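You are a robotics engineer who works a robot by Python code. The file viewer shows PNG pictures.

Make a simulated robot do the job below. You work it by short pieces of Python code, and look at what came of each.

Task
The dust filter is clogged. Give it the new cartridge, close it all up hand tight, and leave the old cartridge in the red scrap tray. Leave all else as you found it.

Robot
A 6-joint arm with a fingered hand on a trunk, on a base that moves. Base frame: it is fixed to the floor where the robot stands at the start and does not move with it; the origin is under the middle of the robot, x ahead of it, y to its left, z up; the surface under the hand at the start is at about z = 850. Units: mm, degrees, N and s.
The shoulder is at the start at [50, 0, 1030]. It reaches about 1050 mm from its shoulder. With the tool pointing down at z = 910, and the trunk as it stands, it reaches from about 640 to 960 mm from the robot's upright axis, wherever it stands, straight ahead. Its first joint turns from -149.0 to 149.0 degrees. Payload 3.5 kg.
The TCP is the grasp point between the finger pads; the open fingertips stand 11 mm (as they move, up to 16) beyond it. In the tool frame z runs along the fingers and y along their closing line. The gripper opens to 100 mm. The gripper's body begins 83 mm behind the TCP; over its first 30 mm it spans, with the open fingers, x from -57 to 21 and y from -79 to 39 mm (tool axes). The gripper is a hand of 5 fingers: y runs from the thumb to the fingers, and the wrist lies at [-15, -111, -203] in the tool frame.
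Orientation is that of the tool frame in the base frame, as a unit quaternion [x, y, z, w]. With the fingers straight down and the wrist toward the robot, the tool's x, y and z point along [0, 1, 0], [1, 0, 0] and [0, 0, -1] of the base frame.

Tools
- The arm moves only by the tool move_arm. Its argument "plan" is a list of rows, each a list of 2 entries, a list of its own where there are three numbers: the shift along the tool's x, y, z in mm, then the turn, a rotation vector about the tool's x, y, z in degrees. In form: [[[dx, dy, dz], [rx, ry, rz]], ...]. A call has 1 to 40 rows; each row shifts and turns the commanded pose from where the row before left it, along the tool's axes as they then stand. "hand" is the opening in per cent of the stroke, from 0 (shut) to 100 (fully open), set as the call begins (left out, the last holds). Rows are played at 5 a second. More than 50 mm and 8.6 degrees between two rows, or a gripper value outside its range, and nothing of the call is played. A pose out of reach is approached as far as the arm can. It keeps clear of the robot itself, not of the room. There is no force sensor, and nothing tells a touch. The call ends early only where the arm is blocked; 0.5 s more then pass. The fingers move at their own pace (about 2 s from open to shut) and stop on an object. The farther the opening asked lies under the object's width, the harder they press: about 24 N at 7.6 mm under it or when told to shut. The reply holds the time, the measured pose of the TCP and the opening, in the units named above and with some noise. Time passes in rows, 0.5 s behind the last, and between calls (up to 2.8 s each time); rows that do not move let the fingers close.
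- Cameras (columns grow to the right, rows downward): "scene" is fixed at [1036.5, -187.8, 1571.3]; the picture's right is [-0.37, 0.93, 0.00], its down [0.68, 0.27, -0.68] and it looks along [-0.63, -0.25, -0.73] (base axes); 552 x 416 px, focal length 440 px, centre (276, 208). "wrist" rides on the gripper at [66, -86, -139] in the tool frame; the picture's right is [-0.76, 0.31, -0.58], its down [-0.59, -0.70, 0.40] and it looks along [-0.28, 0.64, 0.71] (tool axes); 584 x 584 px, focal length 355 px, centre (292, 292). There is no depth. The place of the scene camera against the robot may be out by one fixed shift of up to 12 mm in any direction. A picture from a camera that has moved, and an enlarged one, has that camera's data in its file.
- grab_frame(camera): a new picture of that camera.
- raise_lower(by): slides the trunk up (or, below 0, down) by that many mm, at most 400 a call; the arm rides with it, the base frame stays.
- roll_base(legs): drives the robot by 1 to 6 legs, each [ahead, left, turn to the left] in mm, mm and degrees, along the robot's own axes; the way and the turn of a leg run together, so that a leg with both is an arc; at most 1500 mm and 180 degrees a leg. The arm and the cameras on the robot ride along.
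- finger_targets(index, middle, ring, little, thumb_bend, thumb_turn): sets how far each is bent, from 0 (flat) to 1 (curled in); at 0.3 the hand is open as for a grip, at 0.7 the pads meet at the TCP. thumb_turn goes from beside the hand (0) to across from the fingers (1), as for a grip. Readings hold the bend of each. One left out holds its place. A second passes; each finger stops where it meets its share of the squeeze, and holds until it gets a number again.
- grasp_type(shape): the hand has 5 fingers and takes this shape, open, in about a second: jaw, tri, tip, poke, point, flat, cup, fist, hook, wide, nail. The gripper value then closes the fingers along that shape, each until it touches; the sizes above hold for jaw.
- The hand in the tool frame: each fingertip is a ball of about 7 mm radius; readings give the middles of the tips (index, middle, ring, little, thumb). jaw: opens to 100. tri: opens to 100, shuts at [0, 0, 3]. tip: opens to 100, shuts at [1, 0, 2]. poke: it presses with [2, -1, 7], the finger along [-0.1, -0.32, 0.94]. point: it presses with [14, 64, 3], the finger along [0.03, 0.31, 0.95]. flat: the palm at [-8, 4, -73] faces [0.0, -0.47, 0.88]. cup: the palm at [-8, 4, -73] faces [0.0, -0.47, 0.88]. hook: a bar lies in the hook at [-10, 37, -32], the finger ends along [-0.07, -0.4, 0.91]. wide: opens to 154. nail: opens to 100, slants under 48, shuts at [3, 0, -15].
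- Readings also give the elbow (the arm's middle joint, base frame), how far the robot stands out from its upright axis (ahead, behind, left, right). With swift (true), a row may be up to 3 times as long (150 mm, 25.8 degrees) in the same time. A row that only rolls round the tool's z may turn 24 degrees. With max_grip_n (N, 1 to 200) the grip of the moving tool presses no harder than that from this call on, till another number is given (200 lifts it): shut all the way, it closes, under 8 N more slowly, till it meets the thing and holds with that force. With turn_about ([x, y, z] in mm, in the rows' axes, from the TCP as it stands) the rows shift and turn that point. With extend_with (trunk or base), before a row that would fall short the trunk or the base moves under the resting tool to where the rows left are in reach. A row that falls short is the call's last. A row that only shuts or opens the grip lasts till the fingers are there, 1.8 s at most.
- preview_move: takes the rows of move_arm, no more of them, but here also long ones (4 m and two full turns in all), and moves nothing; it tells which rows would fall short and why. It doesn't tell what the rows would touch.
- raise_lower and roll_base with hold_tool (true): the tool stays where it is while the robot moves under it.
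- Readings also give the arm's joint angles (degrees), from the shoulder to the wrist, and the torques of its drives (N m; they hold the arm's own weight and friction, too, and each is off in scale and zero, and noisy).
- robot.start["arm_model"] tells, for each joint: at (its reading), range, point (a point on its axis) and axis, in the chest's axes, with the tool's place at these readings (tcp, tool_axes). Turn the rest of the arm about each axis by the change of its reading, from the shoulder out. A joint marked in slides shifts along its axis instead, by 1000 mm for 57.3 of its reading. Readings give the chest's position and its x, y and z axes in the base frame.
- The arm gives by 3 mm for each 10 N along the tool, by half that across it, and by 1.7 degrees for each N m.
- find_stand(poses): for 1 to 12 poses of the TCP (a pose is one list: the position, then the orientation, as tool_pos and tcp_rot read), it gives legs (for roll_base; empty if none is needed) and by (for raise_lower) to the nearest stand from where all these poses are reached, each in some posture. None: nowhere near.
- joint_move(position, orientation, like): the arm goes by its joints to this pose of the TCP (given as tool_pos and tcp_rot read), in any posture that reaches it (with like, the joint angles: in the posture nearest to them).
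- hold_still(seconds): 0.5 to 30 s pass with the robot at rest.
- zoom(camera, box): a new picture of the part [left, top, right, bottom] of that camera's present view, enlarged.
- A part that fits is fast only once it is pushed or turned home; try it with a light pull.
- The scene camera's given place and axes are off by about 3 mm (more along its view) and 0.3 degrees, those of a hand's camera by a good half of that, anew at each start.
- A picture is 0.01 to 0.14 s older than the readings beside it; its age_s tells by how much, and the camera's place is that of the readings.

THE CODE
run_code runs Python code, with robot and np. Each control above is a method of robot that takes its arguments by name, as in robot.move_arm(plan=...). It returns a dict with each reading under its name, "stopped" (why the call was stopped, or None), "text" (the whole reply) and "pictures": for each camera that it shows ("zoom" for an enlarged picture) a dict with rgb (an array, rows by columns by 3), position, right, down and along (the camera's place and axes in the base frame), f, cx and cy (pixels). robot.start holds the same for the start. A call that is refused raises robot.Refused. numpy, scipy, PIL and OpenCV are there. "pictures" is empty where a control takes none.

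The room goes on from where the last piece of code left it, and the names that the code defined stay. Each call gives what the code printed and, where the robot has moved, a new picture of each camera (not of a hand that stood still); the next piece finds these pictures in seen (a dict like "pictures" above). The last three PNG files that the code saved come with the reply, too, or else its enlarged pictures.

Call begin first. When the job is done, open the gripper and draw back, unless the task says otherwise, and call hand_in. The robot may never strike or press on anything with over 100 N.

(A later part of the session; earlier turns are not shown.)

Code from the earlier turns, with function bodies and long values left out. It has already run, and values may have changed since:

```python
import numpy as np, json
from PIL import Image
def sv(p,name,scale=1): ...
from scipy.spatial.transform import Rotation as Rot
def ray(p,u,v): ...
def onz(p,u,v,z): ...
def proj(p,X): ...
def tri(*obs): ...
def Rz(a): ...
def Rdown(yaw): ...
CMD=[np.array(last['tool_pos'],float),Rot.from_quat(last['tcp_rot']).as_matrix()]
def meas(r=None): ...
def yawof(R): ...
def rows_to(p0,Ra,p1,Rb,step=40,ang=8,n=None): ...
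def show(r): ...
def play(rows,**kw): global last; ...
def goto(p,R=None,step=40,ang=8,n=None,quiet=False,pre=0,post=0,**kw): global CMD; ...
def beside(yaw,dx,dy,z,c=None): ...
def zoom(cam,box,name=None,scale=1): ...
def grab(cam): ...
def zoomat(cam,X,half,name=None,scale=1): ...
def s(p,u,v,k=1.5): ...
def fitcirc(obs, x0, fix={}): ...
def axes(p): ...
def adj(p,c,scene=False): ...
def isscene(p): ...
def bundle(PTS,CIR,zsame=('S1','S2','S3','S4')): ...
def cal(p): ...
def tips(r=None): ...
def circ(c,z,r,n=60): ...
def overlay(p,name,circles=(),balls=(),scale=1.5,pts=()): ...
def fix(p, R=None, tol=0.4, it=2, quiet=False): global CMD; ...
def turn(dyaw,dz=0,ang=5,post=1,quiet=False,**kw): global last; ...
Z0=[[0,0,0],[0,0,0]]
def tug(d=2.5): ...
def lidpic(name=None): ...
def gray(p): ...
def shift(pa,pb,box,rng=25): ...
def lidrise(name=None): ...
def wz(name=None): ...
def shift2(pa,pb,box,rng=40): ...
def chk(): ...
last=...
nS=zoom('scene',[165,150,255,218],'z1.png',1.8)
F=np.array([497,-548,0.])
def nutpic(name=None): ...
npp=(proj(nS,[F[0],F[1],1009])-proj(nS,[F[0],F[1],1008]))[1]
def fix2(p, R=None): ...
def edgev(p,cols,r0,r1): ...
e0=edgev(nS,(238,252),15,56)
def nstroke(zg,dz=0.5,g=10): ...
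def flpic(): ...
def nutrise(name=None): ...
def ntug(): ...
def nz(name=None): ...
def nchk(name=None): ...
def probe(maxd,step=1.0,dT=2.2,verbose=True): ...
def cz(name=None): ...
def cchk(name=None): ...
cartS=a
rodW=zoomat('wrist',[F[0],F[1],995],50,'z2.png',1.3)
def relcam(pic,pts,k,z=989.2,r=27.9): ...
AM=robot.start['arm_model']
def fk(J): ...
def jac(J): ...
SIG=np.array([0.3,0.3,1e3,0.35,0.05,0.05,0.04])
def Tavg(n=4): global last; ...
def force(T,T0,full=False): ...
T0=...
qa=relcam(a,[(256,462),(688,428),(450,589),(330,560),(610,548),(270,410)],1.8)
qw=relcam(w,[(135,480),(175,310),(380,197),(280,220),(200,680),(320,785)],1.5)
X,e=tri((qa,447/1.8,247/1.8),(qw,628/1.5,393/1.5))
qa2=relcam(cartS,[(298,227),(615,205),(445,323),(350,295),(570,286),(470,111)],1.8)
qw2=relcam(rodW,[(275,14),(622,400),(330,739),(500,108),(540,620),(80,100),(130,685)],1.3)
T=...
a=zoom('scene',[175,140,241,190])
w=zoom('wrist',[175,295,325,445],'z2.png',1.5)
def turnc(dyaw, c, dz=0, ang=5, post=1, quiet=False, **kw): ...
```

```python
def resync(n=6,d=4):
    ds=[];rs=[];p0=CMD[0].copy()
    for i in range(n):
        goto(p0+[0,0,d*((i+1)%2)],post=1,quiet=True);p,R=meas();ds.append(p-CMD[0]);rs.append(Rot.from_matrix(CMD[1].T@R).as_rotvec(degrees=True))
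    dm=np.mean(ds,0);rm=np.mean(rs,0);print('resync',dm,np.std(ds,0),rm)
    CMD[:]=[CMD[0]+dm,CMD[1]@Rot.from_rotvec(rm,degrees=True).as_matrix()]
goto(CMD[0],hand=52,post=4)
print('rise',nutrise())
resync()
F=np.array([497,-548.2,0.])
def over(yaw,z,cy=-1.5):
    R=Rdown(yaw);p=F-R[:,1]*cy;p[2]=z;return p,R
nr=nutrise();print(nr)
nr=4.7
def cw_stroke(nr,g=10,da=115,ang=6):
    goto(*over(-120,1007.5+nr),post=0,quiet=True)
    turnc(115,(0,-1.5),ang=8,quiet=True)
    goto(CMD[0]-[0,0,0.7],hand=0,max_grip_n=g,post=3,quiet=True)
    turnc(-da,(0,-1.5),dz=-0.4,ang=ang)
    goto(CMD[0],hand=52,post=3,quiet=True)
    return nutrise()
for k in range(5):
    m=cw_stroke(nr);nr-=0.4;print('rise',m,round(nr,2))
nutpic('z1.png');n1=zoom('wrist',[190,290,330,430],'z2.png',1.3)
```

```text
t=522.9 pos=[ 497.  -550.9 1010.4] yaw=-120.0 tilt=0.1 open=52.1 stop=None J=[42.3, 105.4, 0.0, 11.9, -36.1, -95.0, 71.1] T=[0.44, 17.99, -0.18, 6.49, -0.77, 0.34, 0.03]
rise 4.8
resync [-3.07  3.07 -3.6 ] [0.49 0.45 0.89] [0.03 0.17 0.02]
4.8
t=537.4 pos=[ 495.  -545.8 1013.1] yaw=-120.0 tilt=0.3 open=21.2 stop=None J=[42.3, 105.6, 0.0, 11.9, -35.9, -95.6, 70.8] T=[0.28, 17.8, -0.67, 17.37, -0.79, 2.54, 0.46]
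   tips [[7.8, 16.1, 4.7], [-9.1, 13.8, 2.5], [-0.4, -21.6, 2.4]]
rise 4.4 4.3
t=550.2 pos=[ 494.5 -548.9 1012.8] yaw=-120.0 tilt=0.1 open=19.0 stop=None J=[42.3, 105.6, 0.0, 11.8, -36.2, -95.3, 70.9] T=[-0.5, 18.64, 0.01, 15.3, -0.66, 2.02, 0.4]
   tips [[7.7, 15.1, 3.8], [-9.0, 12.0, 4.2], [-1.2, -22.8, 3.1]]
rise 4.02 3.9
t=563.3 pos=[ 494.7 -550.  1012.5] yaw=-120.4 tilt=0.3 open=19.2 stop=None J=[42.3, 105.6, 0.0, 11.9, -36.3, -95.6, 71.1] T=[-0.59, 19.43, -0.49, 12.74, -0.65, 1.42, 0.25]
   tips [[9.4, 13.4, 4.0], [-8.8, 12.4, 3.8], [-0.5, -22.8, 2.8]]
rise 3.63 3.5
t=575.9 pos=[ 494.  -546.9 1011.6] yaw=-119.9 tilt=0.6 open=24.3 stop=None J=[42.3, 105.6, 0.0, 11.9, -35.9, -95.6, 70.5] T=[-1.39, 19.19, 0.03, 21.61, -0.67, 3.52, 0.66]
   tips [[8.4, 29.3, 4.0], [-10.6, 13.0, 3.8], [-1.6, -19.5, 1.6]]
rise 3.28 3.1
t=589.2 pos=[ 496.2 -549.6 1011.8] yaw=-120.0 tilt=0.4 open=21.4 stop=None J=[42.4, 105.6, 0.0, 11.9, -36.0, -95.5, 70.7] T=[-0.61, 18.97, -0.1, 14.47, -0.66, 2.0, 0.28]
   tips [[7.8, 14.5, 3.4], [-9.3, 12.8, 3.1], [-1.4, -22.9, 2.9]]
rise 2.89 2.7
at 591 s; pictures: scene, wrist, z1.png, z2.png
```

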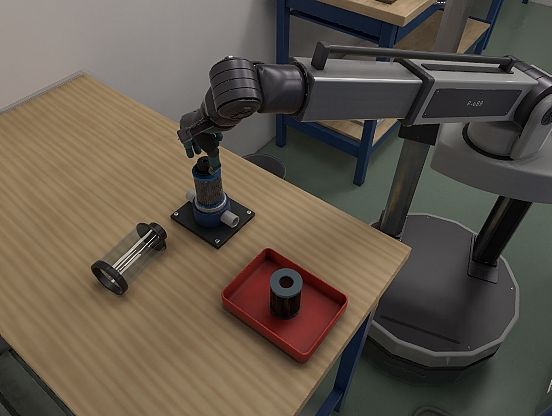

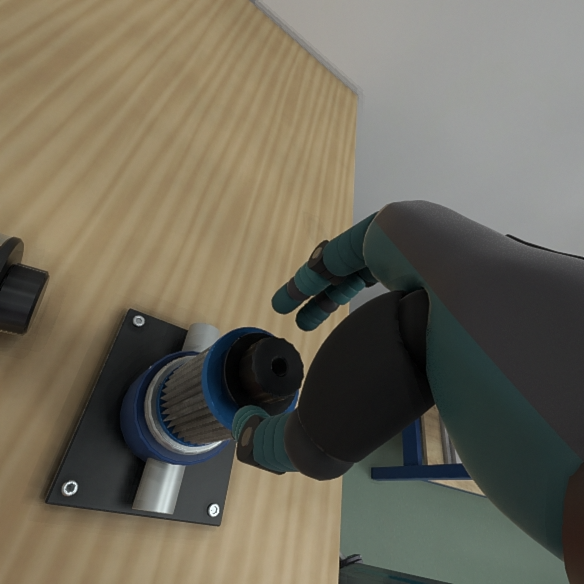

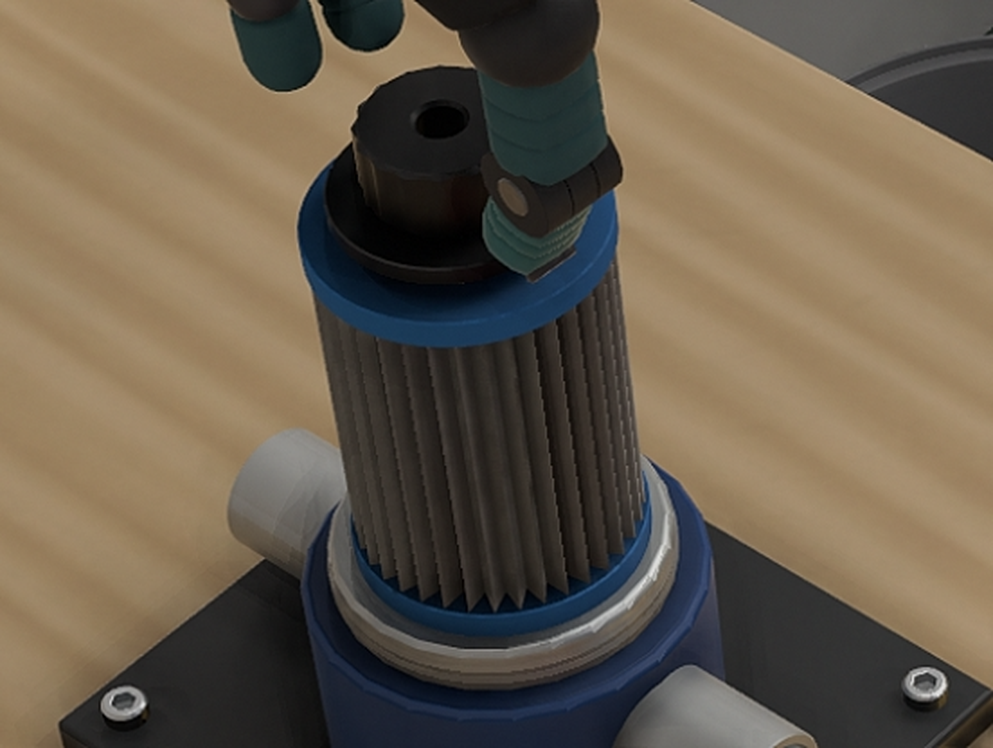

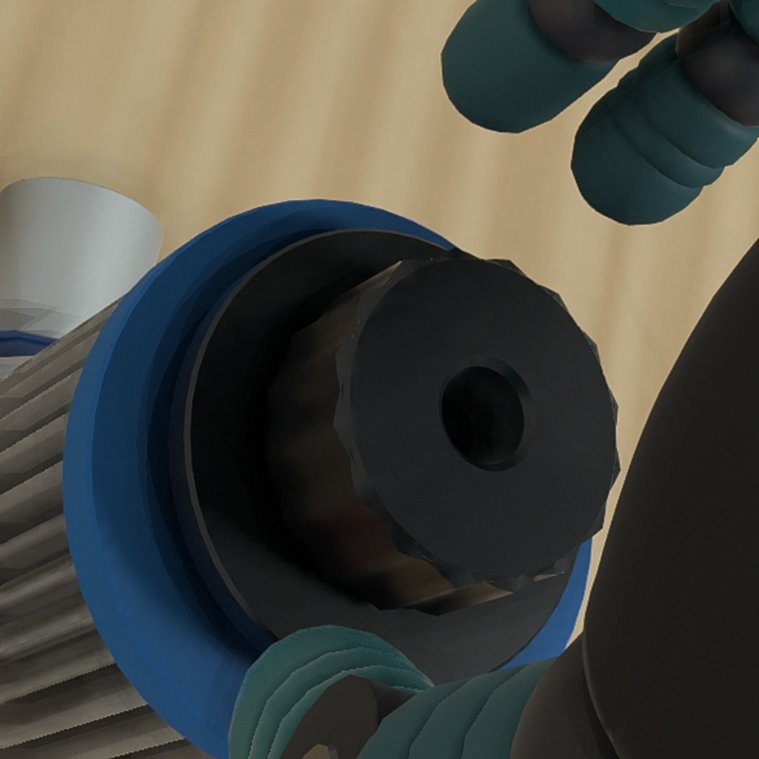

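```python
resync(8)
for yaw in (-120,-60,-5):
    goto(*over(yaw,1010.4),post=2,quiet=True)
    w=nz('z%d.png'%{-120:1,-60:2,-5:3}[yaw]);show(last);print('  cmd',CMD[0])
```

```text
resync [ 0.71 -0.2   2.63] [1.05 0.41 0.37] [ 0.42 -0.25 -0.2 ]
t=596.8 pos=[ 496.5 -549.9 1009.3] yaw=-119.8 tilt=0.2 open=52.2 stop=None J=[42.3, 105.4, 0.0, 11.8, -36.5, -95.0, 70.8] T=[0.23, 18.44, -0.23, 7.05, -0.81, 0.24, -0.02]
  cmd [ 496.25 -549.5  1010.4 ]
t=599.0 pos=[ 497.1 -550.1 1011.9] yaw=-60.0 tilt=0.4 open=52.4 stop=None J=[50.4, 107.1, 0.0, 8.3, -6.3, -70.4, 9.7] T=[-0.07, 16.12, -0.47, 7.77, -0.21, 0.68, 0.03]
  cmd [ 497.75 -549.5  1010.4 ]
t=600.8 pos=[ 499.3 -549.4 1011.3] yaw=-5.1 tilt=0.4 open=52.4 stop=None J=[58.5, 105.9, 0.0, 11.0, 28.8, -82.5, -51.4] T=[0.42, 17.76, 0.06, 7.4, 0.6, 0.43, -0.01]
  cmd [ 498.49 -548.33 1010.4 ]
at 601 s; pictures: scene, wrist, z1.png, z2.png, z3.png
```

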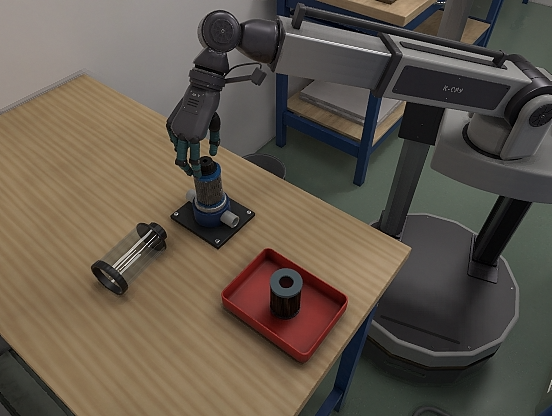

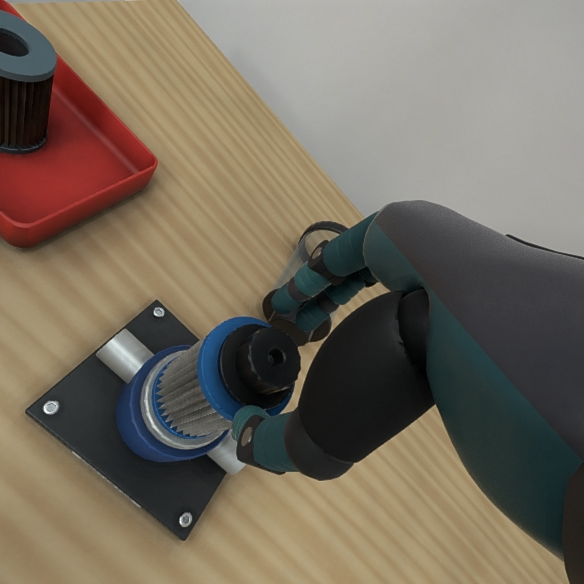

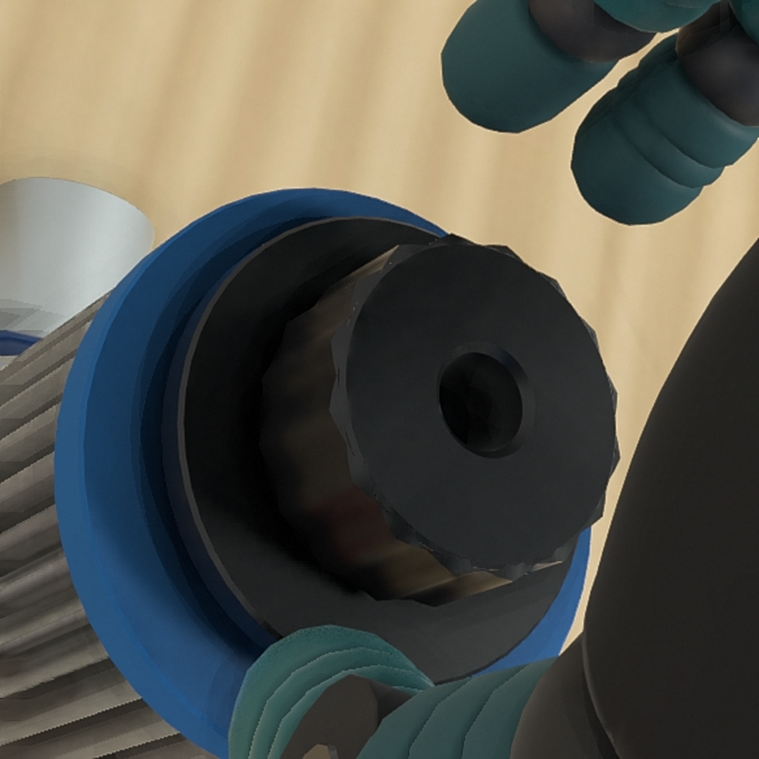

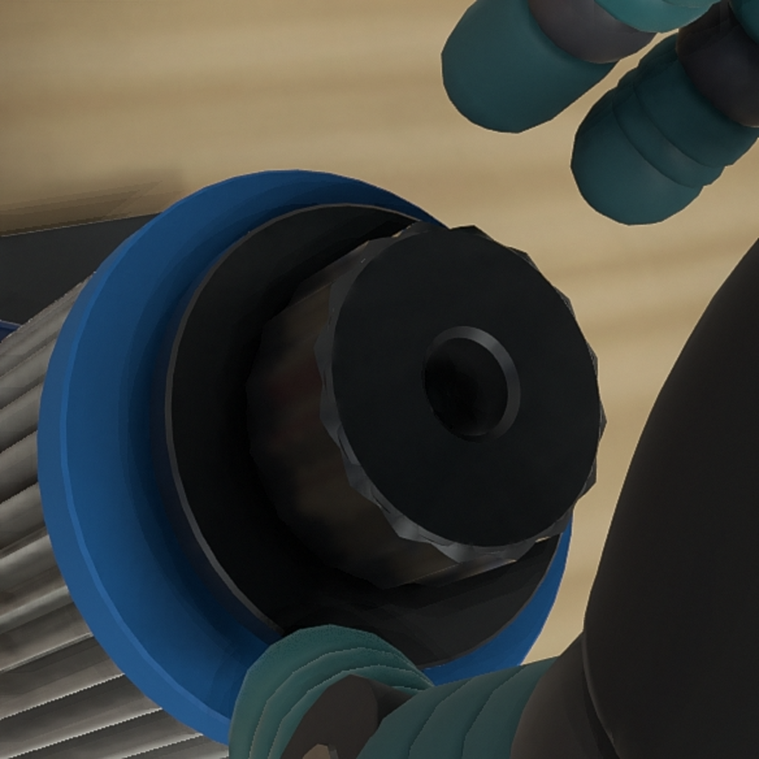

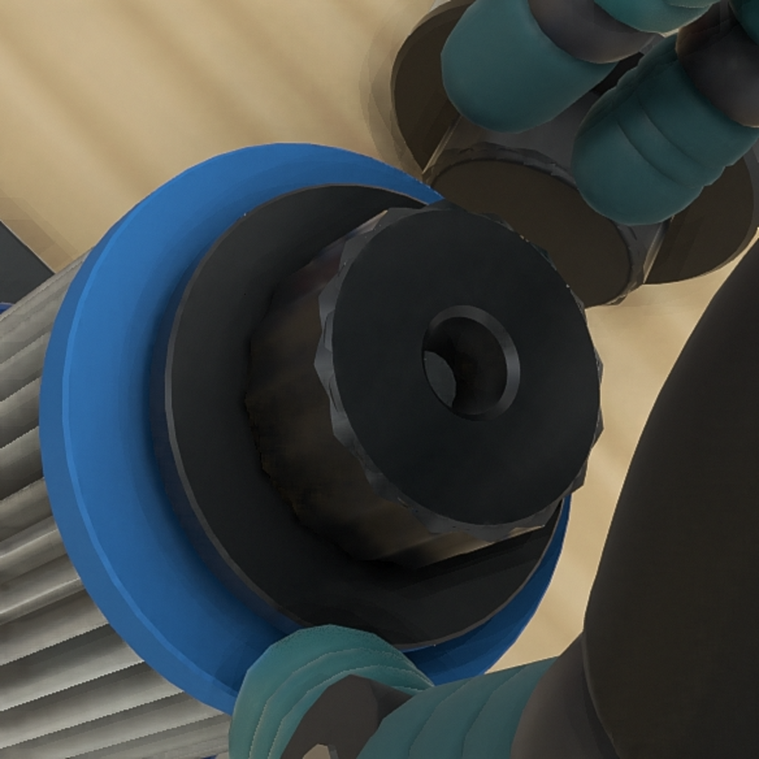

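```python
def toolcam(w):
    p,R=meas();q=cal(w);o=dict(q)
    o['position']=R.T@(q['position']-p)
    for k in('right','down','along'): o[k]=R.T@q[k]
    return o
TC=toolcam(w);print(TC['position'])
A=[];bb=[]
for yaw,(u,v) in ((-120,(487,400)),(-60,(473,383)),(-5,(471,362))):
    t=onz(TC,u/1.3,v/1.3,-1.8);R=Rdown(yaw);print(t)
    A+=[[1,0,R[0,0],R[1,0]],[0,1,R[0,1],R[1,1]]];bb+=[t[0],t[1]]
x=np.linalg.lstsq(np.array(A),np.array(bb),rcond=None)[0];print('c',x[:2],'e',x[2:],np.array(A)@x-bb)
```

```text
[  63.25  -87.19 -139.16]
[-0.92 -5.22 -1.8 ]
[ 0.94 -4.62 -1.8 ]
[ 1.87 -2.99 -1.8 ]
c [-0.28 -3.18] e [0.39 2.03] [-0.03  0.09  0.13 -0.12 -0.1   0.03]
at 601 s; pictures: none, as the robot has not moved
```

```python
F0=F.copy()
F=F0+[0.4,2.0,0]
def cw_stroke(nr,g=10,da=115,ang=6):
    goto(*over(-5,1007+nr),post=1,quiet=True)
    wa=nz('z3.png')
    goto(CMD[0],hand=0,max_grip_n=g,post=3,quiet=True)
    turnc(-da,(0,-1.5),dz=-0.4,ang=ang)
    goto(CMD[0],hand=52,post=3,quiet=True)
    return nutrise()
nr=2.89
for k in range(3):
    m=cw_stroke(nr);nr-=0.39;print('rise',m,round(nr,2))
nutpic('z1.png');n1=zoom('wrist',[190,290,330,430],'z2.png',1.3)
```

```text
t=608.5 pos=[ 497.1 -548.7 1010.8] yaw=-119.9 tilt=0.4 open=19.3 stop=None J=[42.1, 105.5, 0.0, 11.8, -36.4, -94.9, 71.1] T=[1.04, 18.06, 0.0, 6.48, -0.71, 0.23, -0.04]
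   tips [[9.0, 15.3, 3.8], [-9.1, 15.0, 3.3], [-0.6, -20.8, 3.0]]
rise 2.48 2.5
t=621.1 pos=[ 496.9 -548.5 1009.2] yaw=-119.9 tilt=0.5 open=20.8 stop=None J=[42.0, 105.3, 0.0, 11.8, -36.7, -95.0, 71.3] T=[-0.29, 17.56, -0.37, 6.73, -0.71, 0.26, 0.04]
   tips [[9.0, 14.9, 4.2], [-9.0, 14.6, 4.4], [-0.2, -21.6, 3.0]]
rise 2.08 2.11
t=633.8 pos=[ 495.  -545.7 1009. ] yaw=-119.9 tilt=0.4 open=33.9 stop=None J=[42.0, 105.4, 0.0, 11.7, -36.5, -95.0, 71.3] T=[-0.64, 19.39, -0.14, 13.74, -0.9, 1.8, 0.31]
   tips [[7.6, 32.2, 4.4], [-8.9, 15.4, 3.9], [1.1, -20.1, 3.9]]
rise 1.67 1.72
at 637 s; pictures: scene, wrist, z3.png, z1.png, z2.png
```

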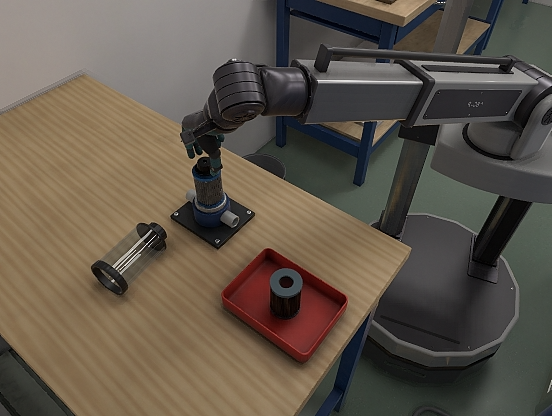

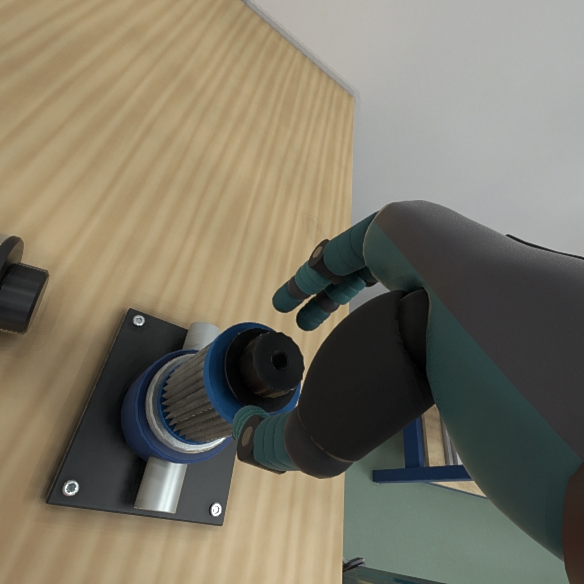

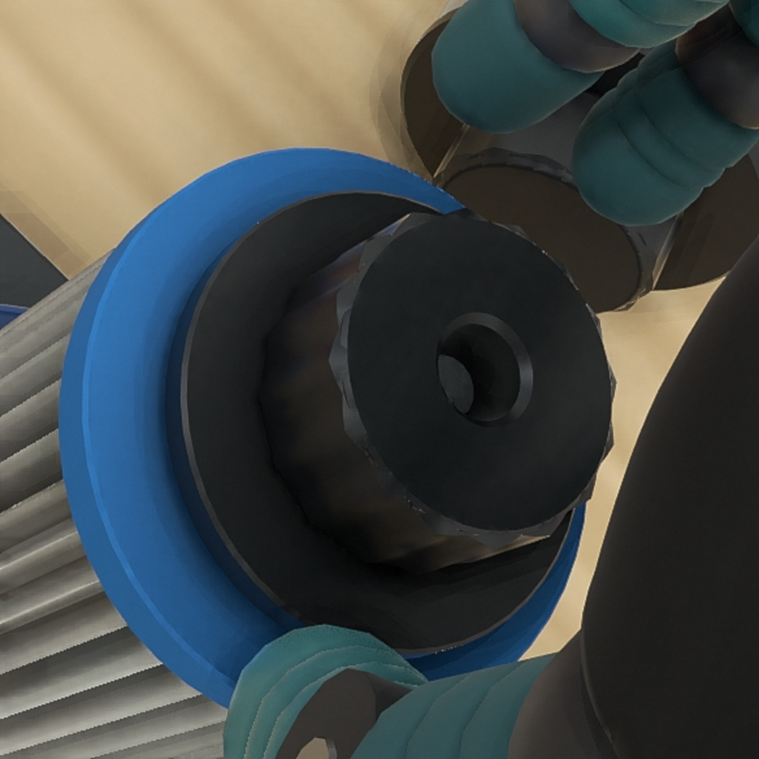

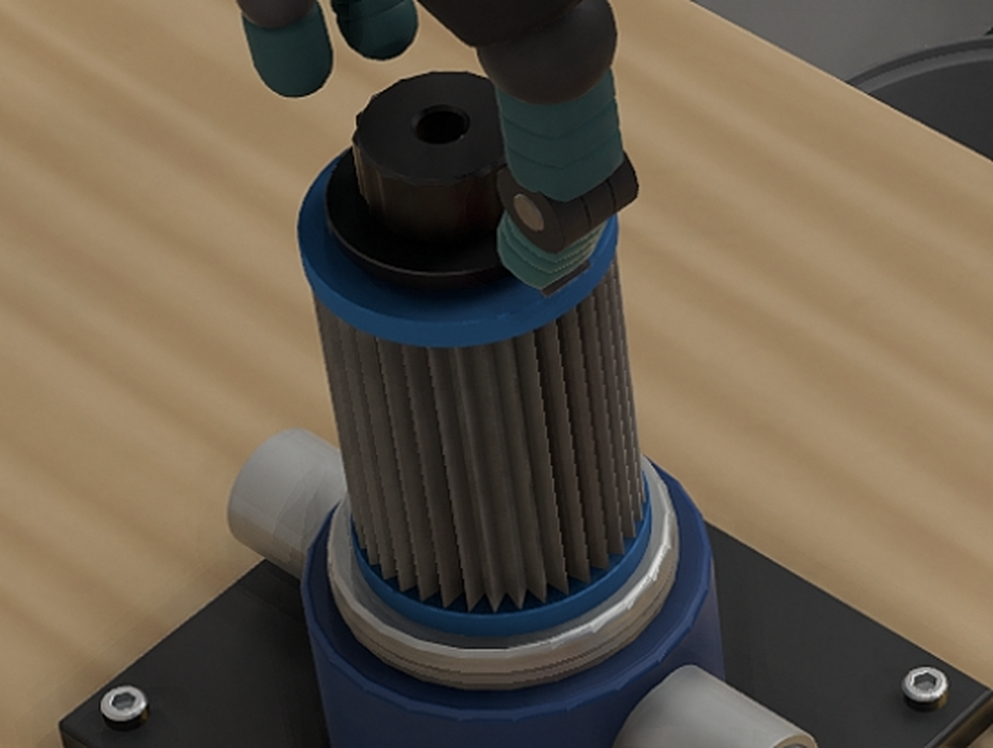

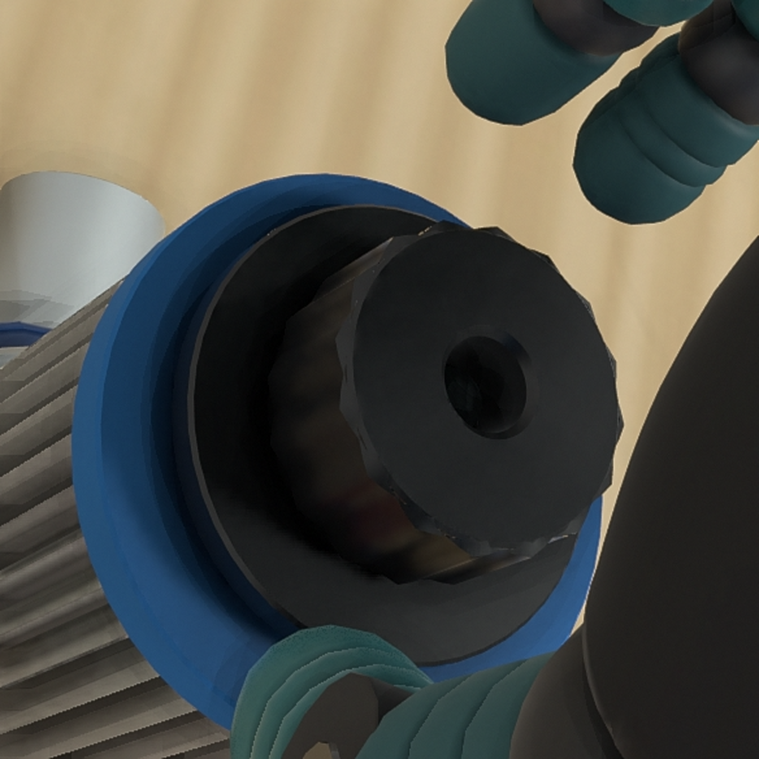

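```python
def nutrise(name=None,p=None):
    p=p or nutpic(name);g=gray(p)[:,240:256].mean(1)
    k=62
    while k>5 and g[k]<70: k-=1
    e=k+(g[k]-70)/(g[k]-g[k+1])
    return round(float((e-e0)/npp),2)
print('original',nutrise(p=nS))
def grip(g,ymax=21,op=52):
    for i in range(3):
        r=goto(CMD[0],hand=0,max_grip_n=g,post=3,quiet=True)
        t=r['fingertips']
        if t[0][1]<ymax and t[1][1]<ymax and t[4][1]>-ymax-6: return True
        print('  regrip',t[0],t[1],t[4])
        goto(CMD[0]+[0,0,0.4],hand=op+4*(i+1),post=3,quiet=True)
    return False
def cw_stroke(nr,g=10,da=115,ang=6):
    goto(*over(-5,1007+nr),post=1,quiet=True)
    if not grip(g): return None
    turnc(-da,(0,-1.5),dz=-0.4,ang=ang)
    goto(CMD[0],hand=52,post=3,quiet=True)
    return nutrise()
nr=1.67
for k in range(3):
    m=cw_stroke(nr);nr-=0.4;print('rise',m,round(nr,2))
    if m is None: break
nutpic('z1.png');n1=zoom('wrist',[190,290,330,430],'z2.png',1.3)
```

```text
original -0.04
t=648.0 pos=[ 496.1 -547.7 1008.7] yaw=-119.9 tilt=0.5 open=19.0 stop=None J=[42.0, 105.4, 0.0, 11.7, -36.7, -95.0, 71.2] T=[-0.72, 17.55, -0.16, 9.14, -0.34, 0.69, 0.0]
   tips [[9.6, 16.3, 4.3], [-9.5, 14.9, 3.1], [-0.5, -20.1, 3.0]]
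rise 1.26 1.27
t=660.9 pos=[ 496.  -548.6 1008.5] yaw=-120.1 tilt=0.5 open=20.2 stop=None J=[42.0, 105.4, 0.0, 11.7, -36.7, -95.1, 71.4] T=[-1.8, 19.31, -0.26, 6.1, -0.18, 0.02, 0.11]
   tips [[8.6, 15.3, 3.7], [-9.0, 14.8, 4.2], [-0.1, -21.1, 3.3]]
rise 0.86 0.87
t=673.1 pos=[ 498.3 -548.9 1010. ] yaw=-120.0 tilt=0.5 open=19.6 stop=None J=[42.1, 105.4, 0.0, 11.7, -36.5, -94.8, 71.4] T=[-1.14, 16.89, -0.41, 3.98, -0.41, -0.38, -0.05]
   tips [[9.3, 14.3, 4.6], [-7.9, 15.8, 3.9], [-0.1, -20.8, 2.7]]
rise 0.46 0.47
at 675 s; pictures: scene, wrist, z1.png, z2.png
```

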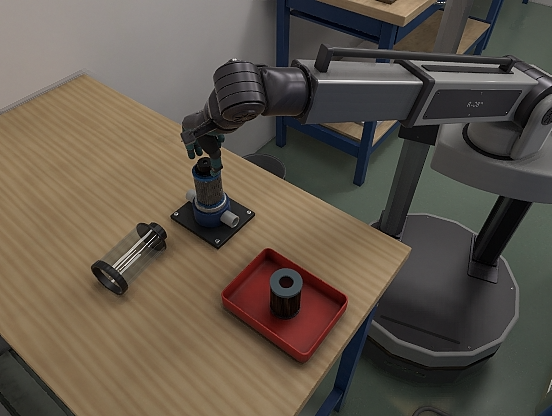

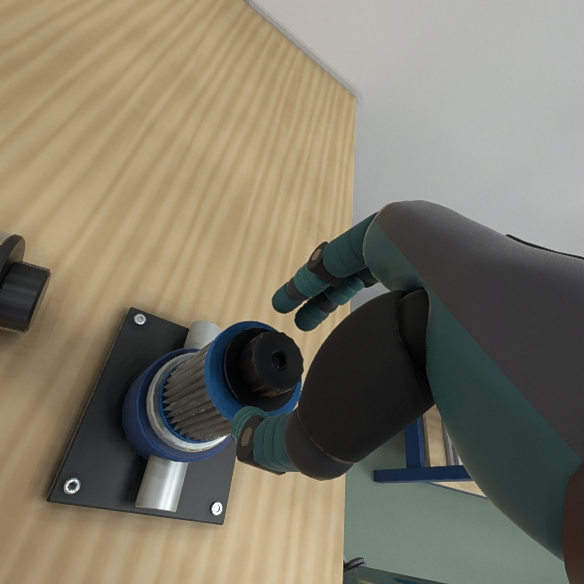

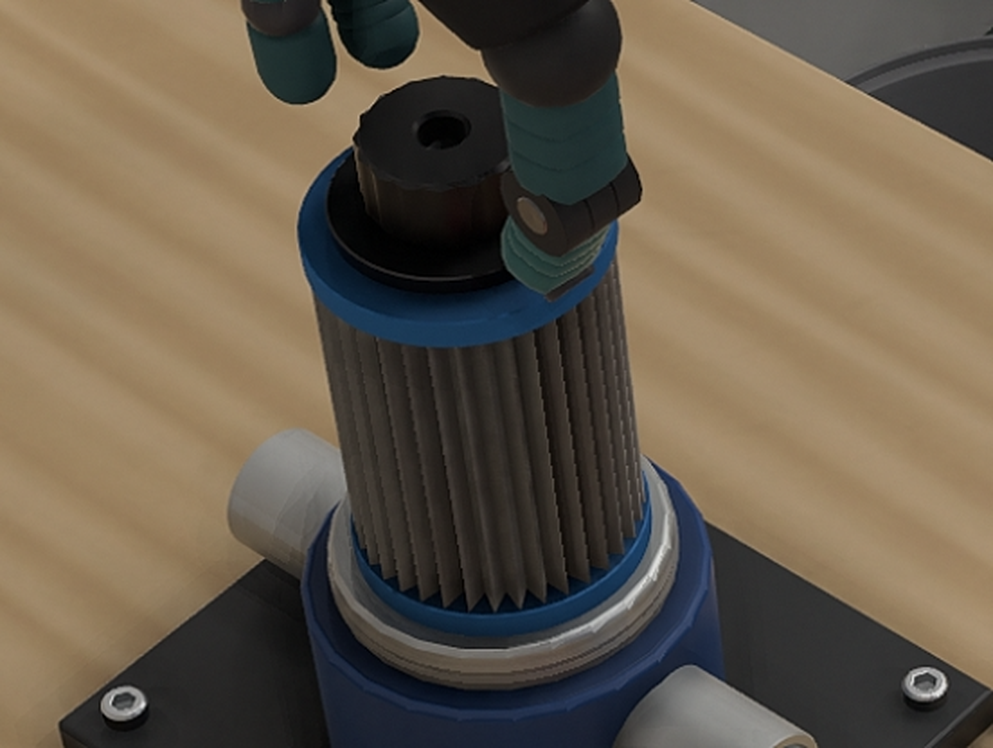

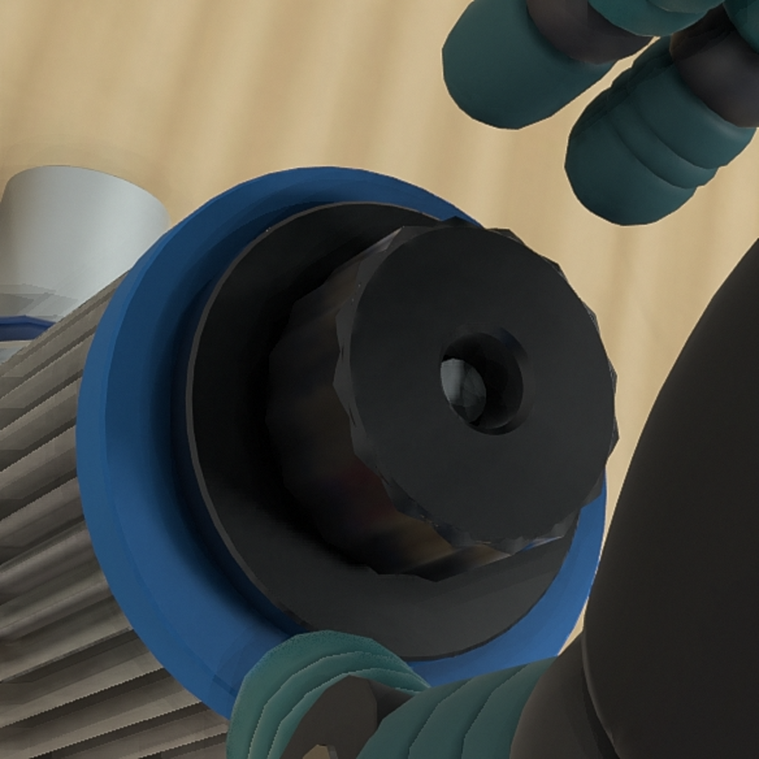

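```python
m=cw_stroke(0.46,da=85);print('rise',m)
def baseline(z,yaws,cy=-1.5):
    B={}
    for y in yaws:
        goto(*over(y,z,cy),post=1,quiet=True);B[y]=np.mean([last['joint torques'],Tavg(1),Tavg(1)],0)
    return B
yaws=list(range(-5,-116,-10))
goto(*over(0,1007.5),quiet=True)
B=baseline(1007.5,yaws)
goto(*over(-5,1007),post=1,quiet=True)
print(grip(200))
ims=[]
for y in yaws:
    if y!=-5: turnc(-10,(0,-1.5),dz=-0.03,ang=3,quiet=True)
    T=np.mean([last['joint torques'],Tavg(1),Tavg(1)],0);f=force(T,B[y],True)
    print(y,round(yawof(meas()[1]),1),'wrench',f,[last['fingertips'][i] for i in (0,1,4)])
    ims.append(np.asarray(nz()['rgb'])[140:440,230:530])
def sheet(ims,name,cols=4,gain=2.2):
    ims=list(ims)+[np.zeros_like(ims[0])]*((-len(ims))%cols)
    M=np.vstack([np.hstack(ims[i:i+cols]) for i in range(0,len(ims),cols)])
    Image.fromarray(np.clip(M.astype(float)*gain,0,255).astype(np.uint8)).save(name)
sheet(ims,'z1.png')
goto(CMD[0],hand=52,post=3,quiet=True);print('rise',nutrise('z2.png'))
```

```text
t=684.4 pos=[ 497.1 -548.9 1010.6] yaw=-90.1 tilt=0.4 open=20.4 stop=None J=[45.2, 106.5, 0.0, 9.2, -25.9, -79.2, 43.5] T=[-1.23, 18.9, -0.39, 9.28, -0.28, 0.89, 0.07]
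   tips [[8.7, 14.4, 3.5], [-8.1, 13.9, 4.0], [0.8, -21.6, 3.0]]
rise 0.22
True
-5 -4.9 wrench [ 0.09 -2.43 -0.78 -0.14 -0.1  -0.09] [[9.2, 14.7, 4.0], [-11.2, 11.8, 4.2], [0.8, -20.8, 2.7]]
-15 -14.5 wrench [-1.9  -3.08 -2.03  0.07 -0.04  0.1 ] [[9.8, 12.5, 3.4], [-9.8, 13.1, 4.0], [-0.4, -21.2, 3.3]]
-25 -24.7 wrench [-0.92 -3.49 -0.01 -0.03 -0.    0.08] [[9.3, 13.0, 4.6], [-9.3, 12.0, 4.3], [0.7, -21.5, 3.2]]
-35 -34.7 wrench [-3.47 -2.85 -0.94  0.02  0.07  0.05] [[7.8, 14.5, 4.0], [-11.1, 12.3, 4.5], [1.3, -21.0, 3.3]]
-45 -44.6 wrench [ 0.59  0.04  0.1  -0.03 -0.08  0.02] [[7.9, 12.6, 5.0], [-11.1, 13.5, 3.3], [-2.0, -21.3, 3.4]]
-55 -54.7 wrench [-0.57 -3.   -2.24 -0.01  0.05  0.11] [[7.9, 12.6, 5.0], [-9.7, 13.0, 3.7], [-0.9, -20.8, 2.9]]
-65 -64.6 wrench [-1.33 -3.44 -0.24 -0.05  0.04  0.04] [[7.2, 14.0, 2.8], [-11.2, 11.9, 3.9], [-0.3, -21.2, 2.7]]
-75 -74.6 wrench [ 0.26 -3.11 -2.94 -0.06  0.06  0.06] [[7.2, 14.0, 2.8], [-11.2, 11.9, 3.9], [-0.9, -21.4, 3.3]]
-85 -84.6 wrench [ 0.73 -3.34 -0.4  -0.11  0.21 -0.03] [[6.9, 13.9, 3.9], [-9.2, 14.0, 4.9], [-1.0, -20.8, 2.8]]
-95 -94.4 wrench [-1.65 -4.3  -0.79  0.01  0.04  0.11] [[6.9, 13.9, 3.9], [-9.2, 14.0, 4.9], [-1.0, -20.8, 2.8]]
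-105 -104.6 wrench [-1.8  -3.05 -0.78  0.02  0.09  0.13] [[6.9, 13.9, 3.9], [-9.2, 14.0, 4.9], [-1.0, -20.8, 2.8]]
-115 -114.4 wrench [-2.12 -4.16 -0.81 -0.17  0.13  0.21] [[6.9, 13.9, 3.9], [-9.2, 14.0, 4.9], [-1.0, -20.8, 2.8]]
rise -0.06
at 744 s; pictures: scene, wrist, z1.png, z2.png
```

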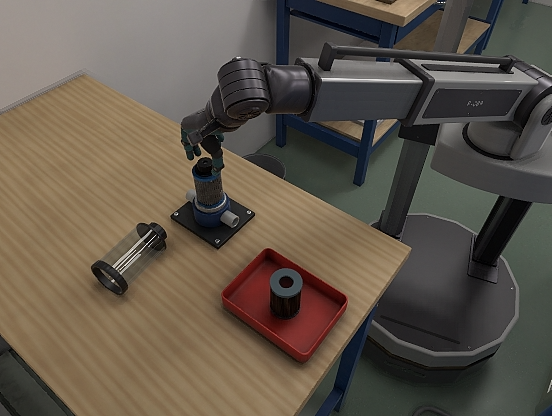

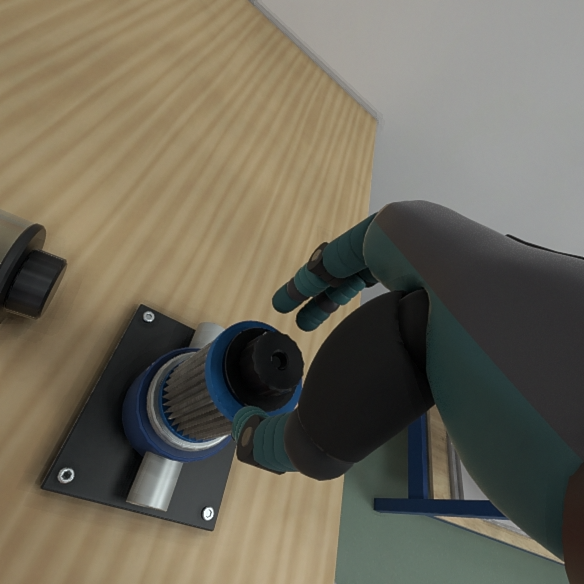

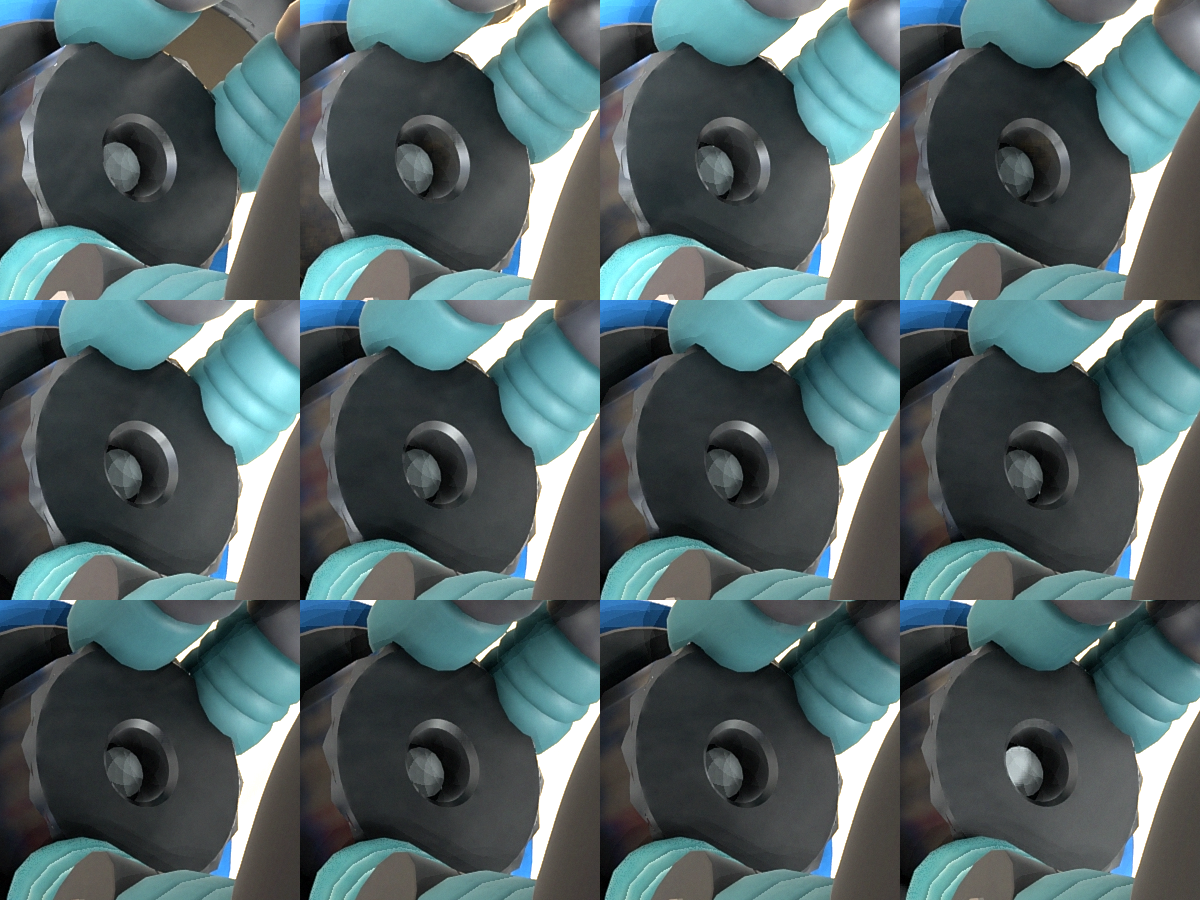

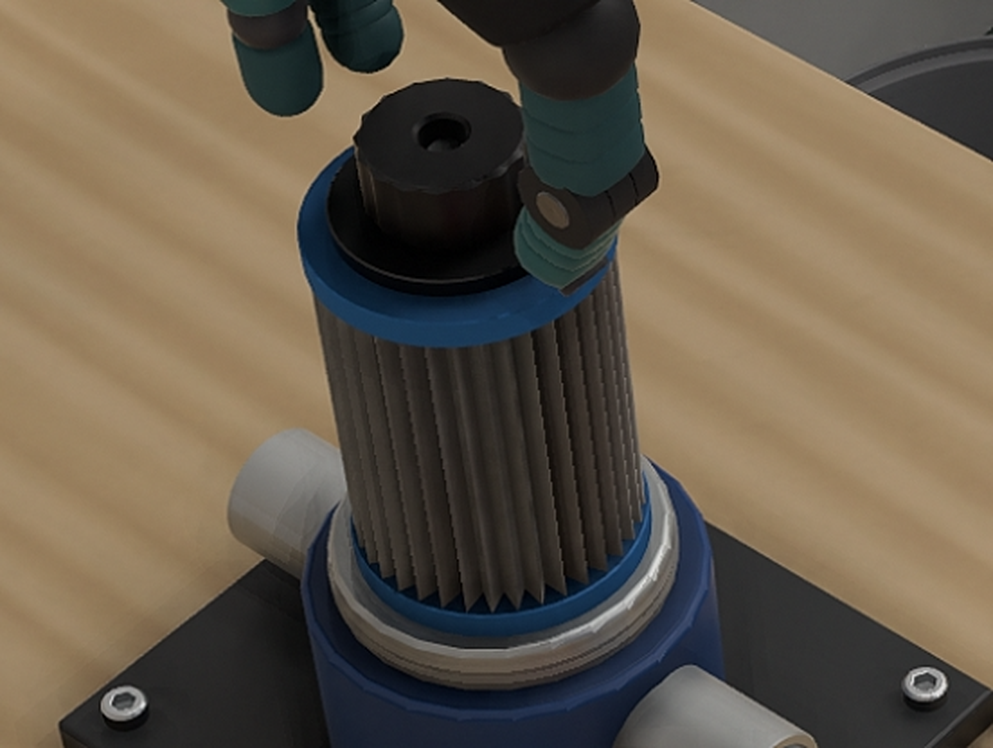

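```python
goto(*over(0,1007.5),quiet=True)
goto(*over(-35,1007),post=1,quiet=True)
print(grip(200))
ims=[]
for y in range(-35,-106,-10):
    if y!=-35: turnc(-10,(0,-1.5),dz=0,ang=3,quiet=True)
    T=np.mean([last['joint torques'],Tavg(1),Tavg(1)],0);f=force(T,B[y],True)
    print(y,round(yawof(meas()[1]),1),'wrench',f,[last['fingertips'][i] for i in (0,1,4)])
    ims.append(np.asarray(nz()['rgb'])[140:440,230:530])
    if f[5]>0.42: break
sheet(ims,'z1.png')
goto(CMD[0],hand=52,post=3,quiet=True);goto(*over(-118,1008),post=1,quiet=True);print('rise',nutrise('z2.png'))
```

```text
True
-35 -34.6 wrench [ 0.53  1.31 -2.24 -0.08 -0.06  0.01] [[9.4, 13.4, 2.9], [-8.8, 14.7, 4.3], [1.3, -21.3, 3.8]]
-45 -44.6 wrench [ 0.76  1.09 -2.19 -0.06  0.09  0.06] [[8.3, 13.1, 3.2], [-5.9, 14.9, 4.2], [-0.9, -21.8, 3.0]]
-55 -54.4 wrench [-3.54 -0.05 -0.22  0.    0.04  0.22] [[9.1, 13.1, 3.4], [-8.6, 12.8, 2.8], [-2.4, -21.1, 3.1]]
-65 -64.3 wrench [-5.86 -1.14 -0.08  0.09  0.    0.39] [[9.1, 13.1, 3.4], [-9.4, 14.1, 4.7], [-0.8, -20.6, 3.4]]
-75 -74.1 wrench [-2.12 -2.52 -2.07 -0.02  0.07  0.36] [[8.4, 13.9, 4.5], [-7.2, 14.5, 4.1], [-0.3, -21.1, 2.7]]
-85 -84.4 wrench [-9.88 -0.35 -1.31 -0.19 -0.01  0.27] [[11.8, 13.5, 4.4], [-9.3, 11.9, 2.2], [-0.3, -21.1, 2.7]]
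-95 -94.7 wrench [ -0.2  -14.19  -3.02   0.03   0.03   0.01] [[7.8, 9.8, 2.3], [-9.9, 10.0, 3.6], [12.9, 3.8, -7.6]]
-105 -104.7 wrench [  2.35 -16.48  -1.1    0.05   0.23  -0.06] [[7.8, 9.8, 2.3], [-9.8, 11.4, 2.9], [10.9, 3.8, -6.2]]
rise -0.07
at 771 s; pictures: scene, wrist, z1.png, z2.png
```

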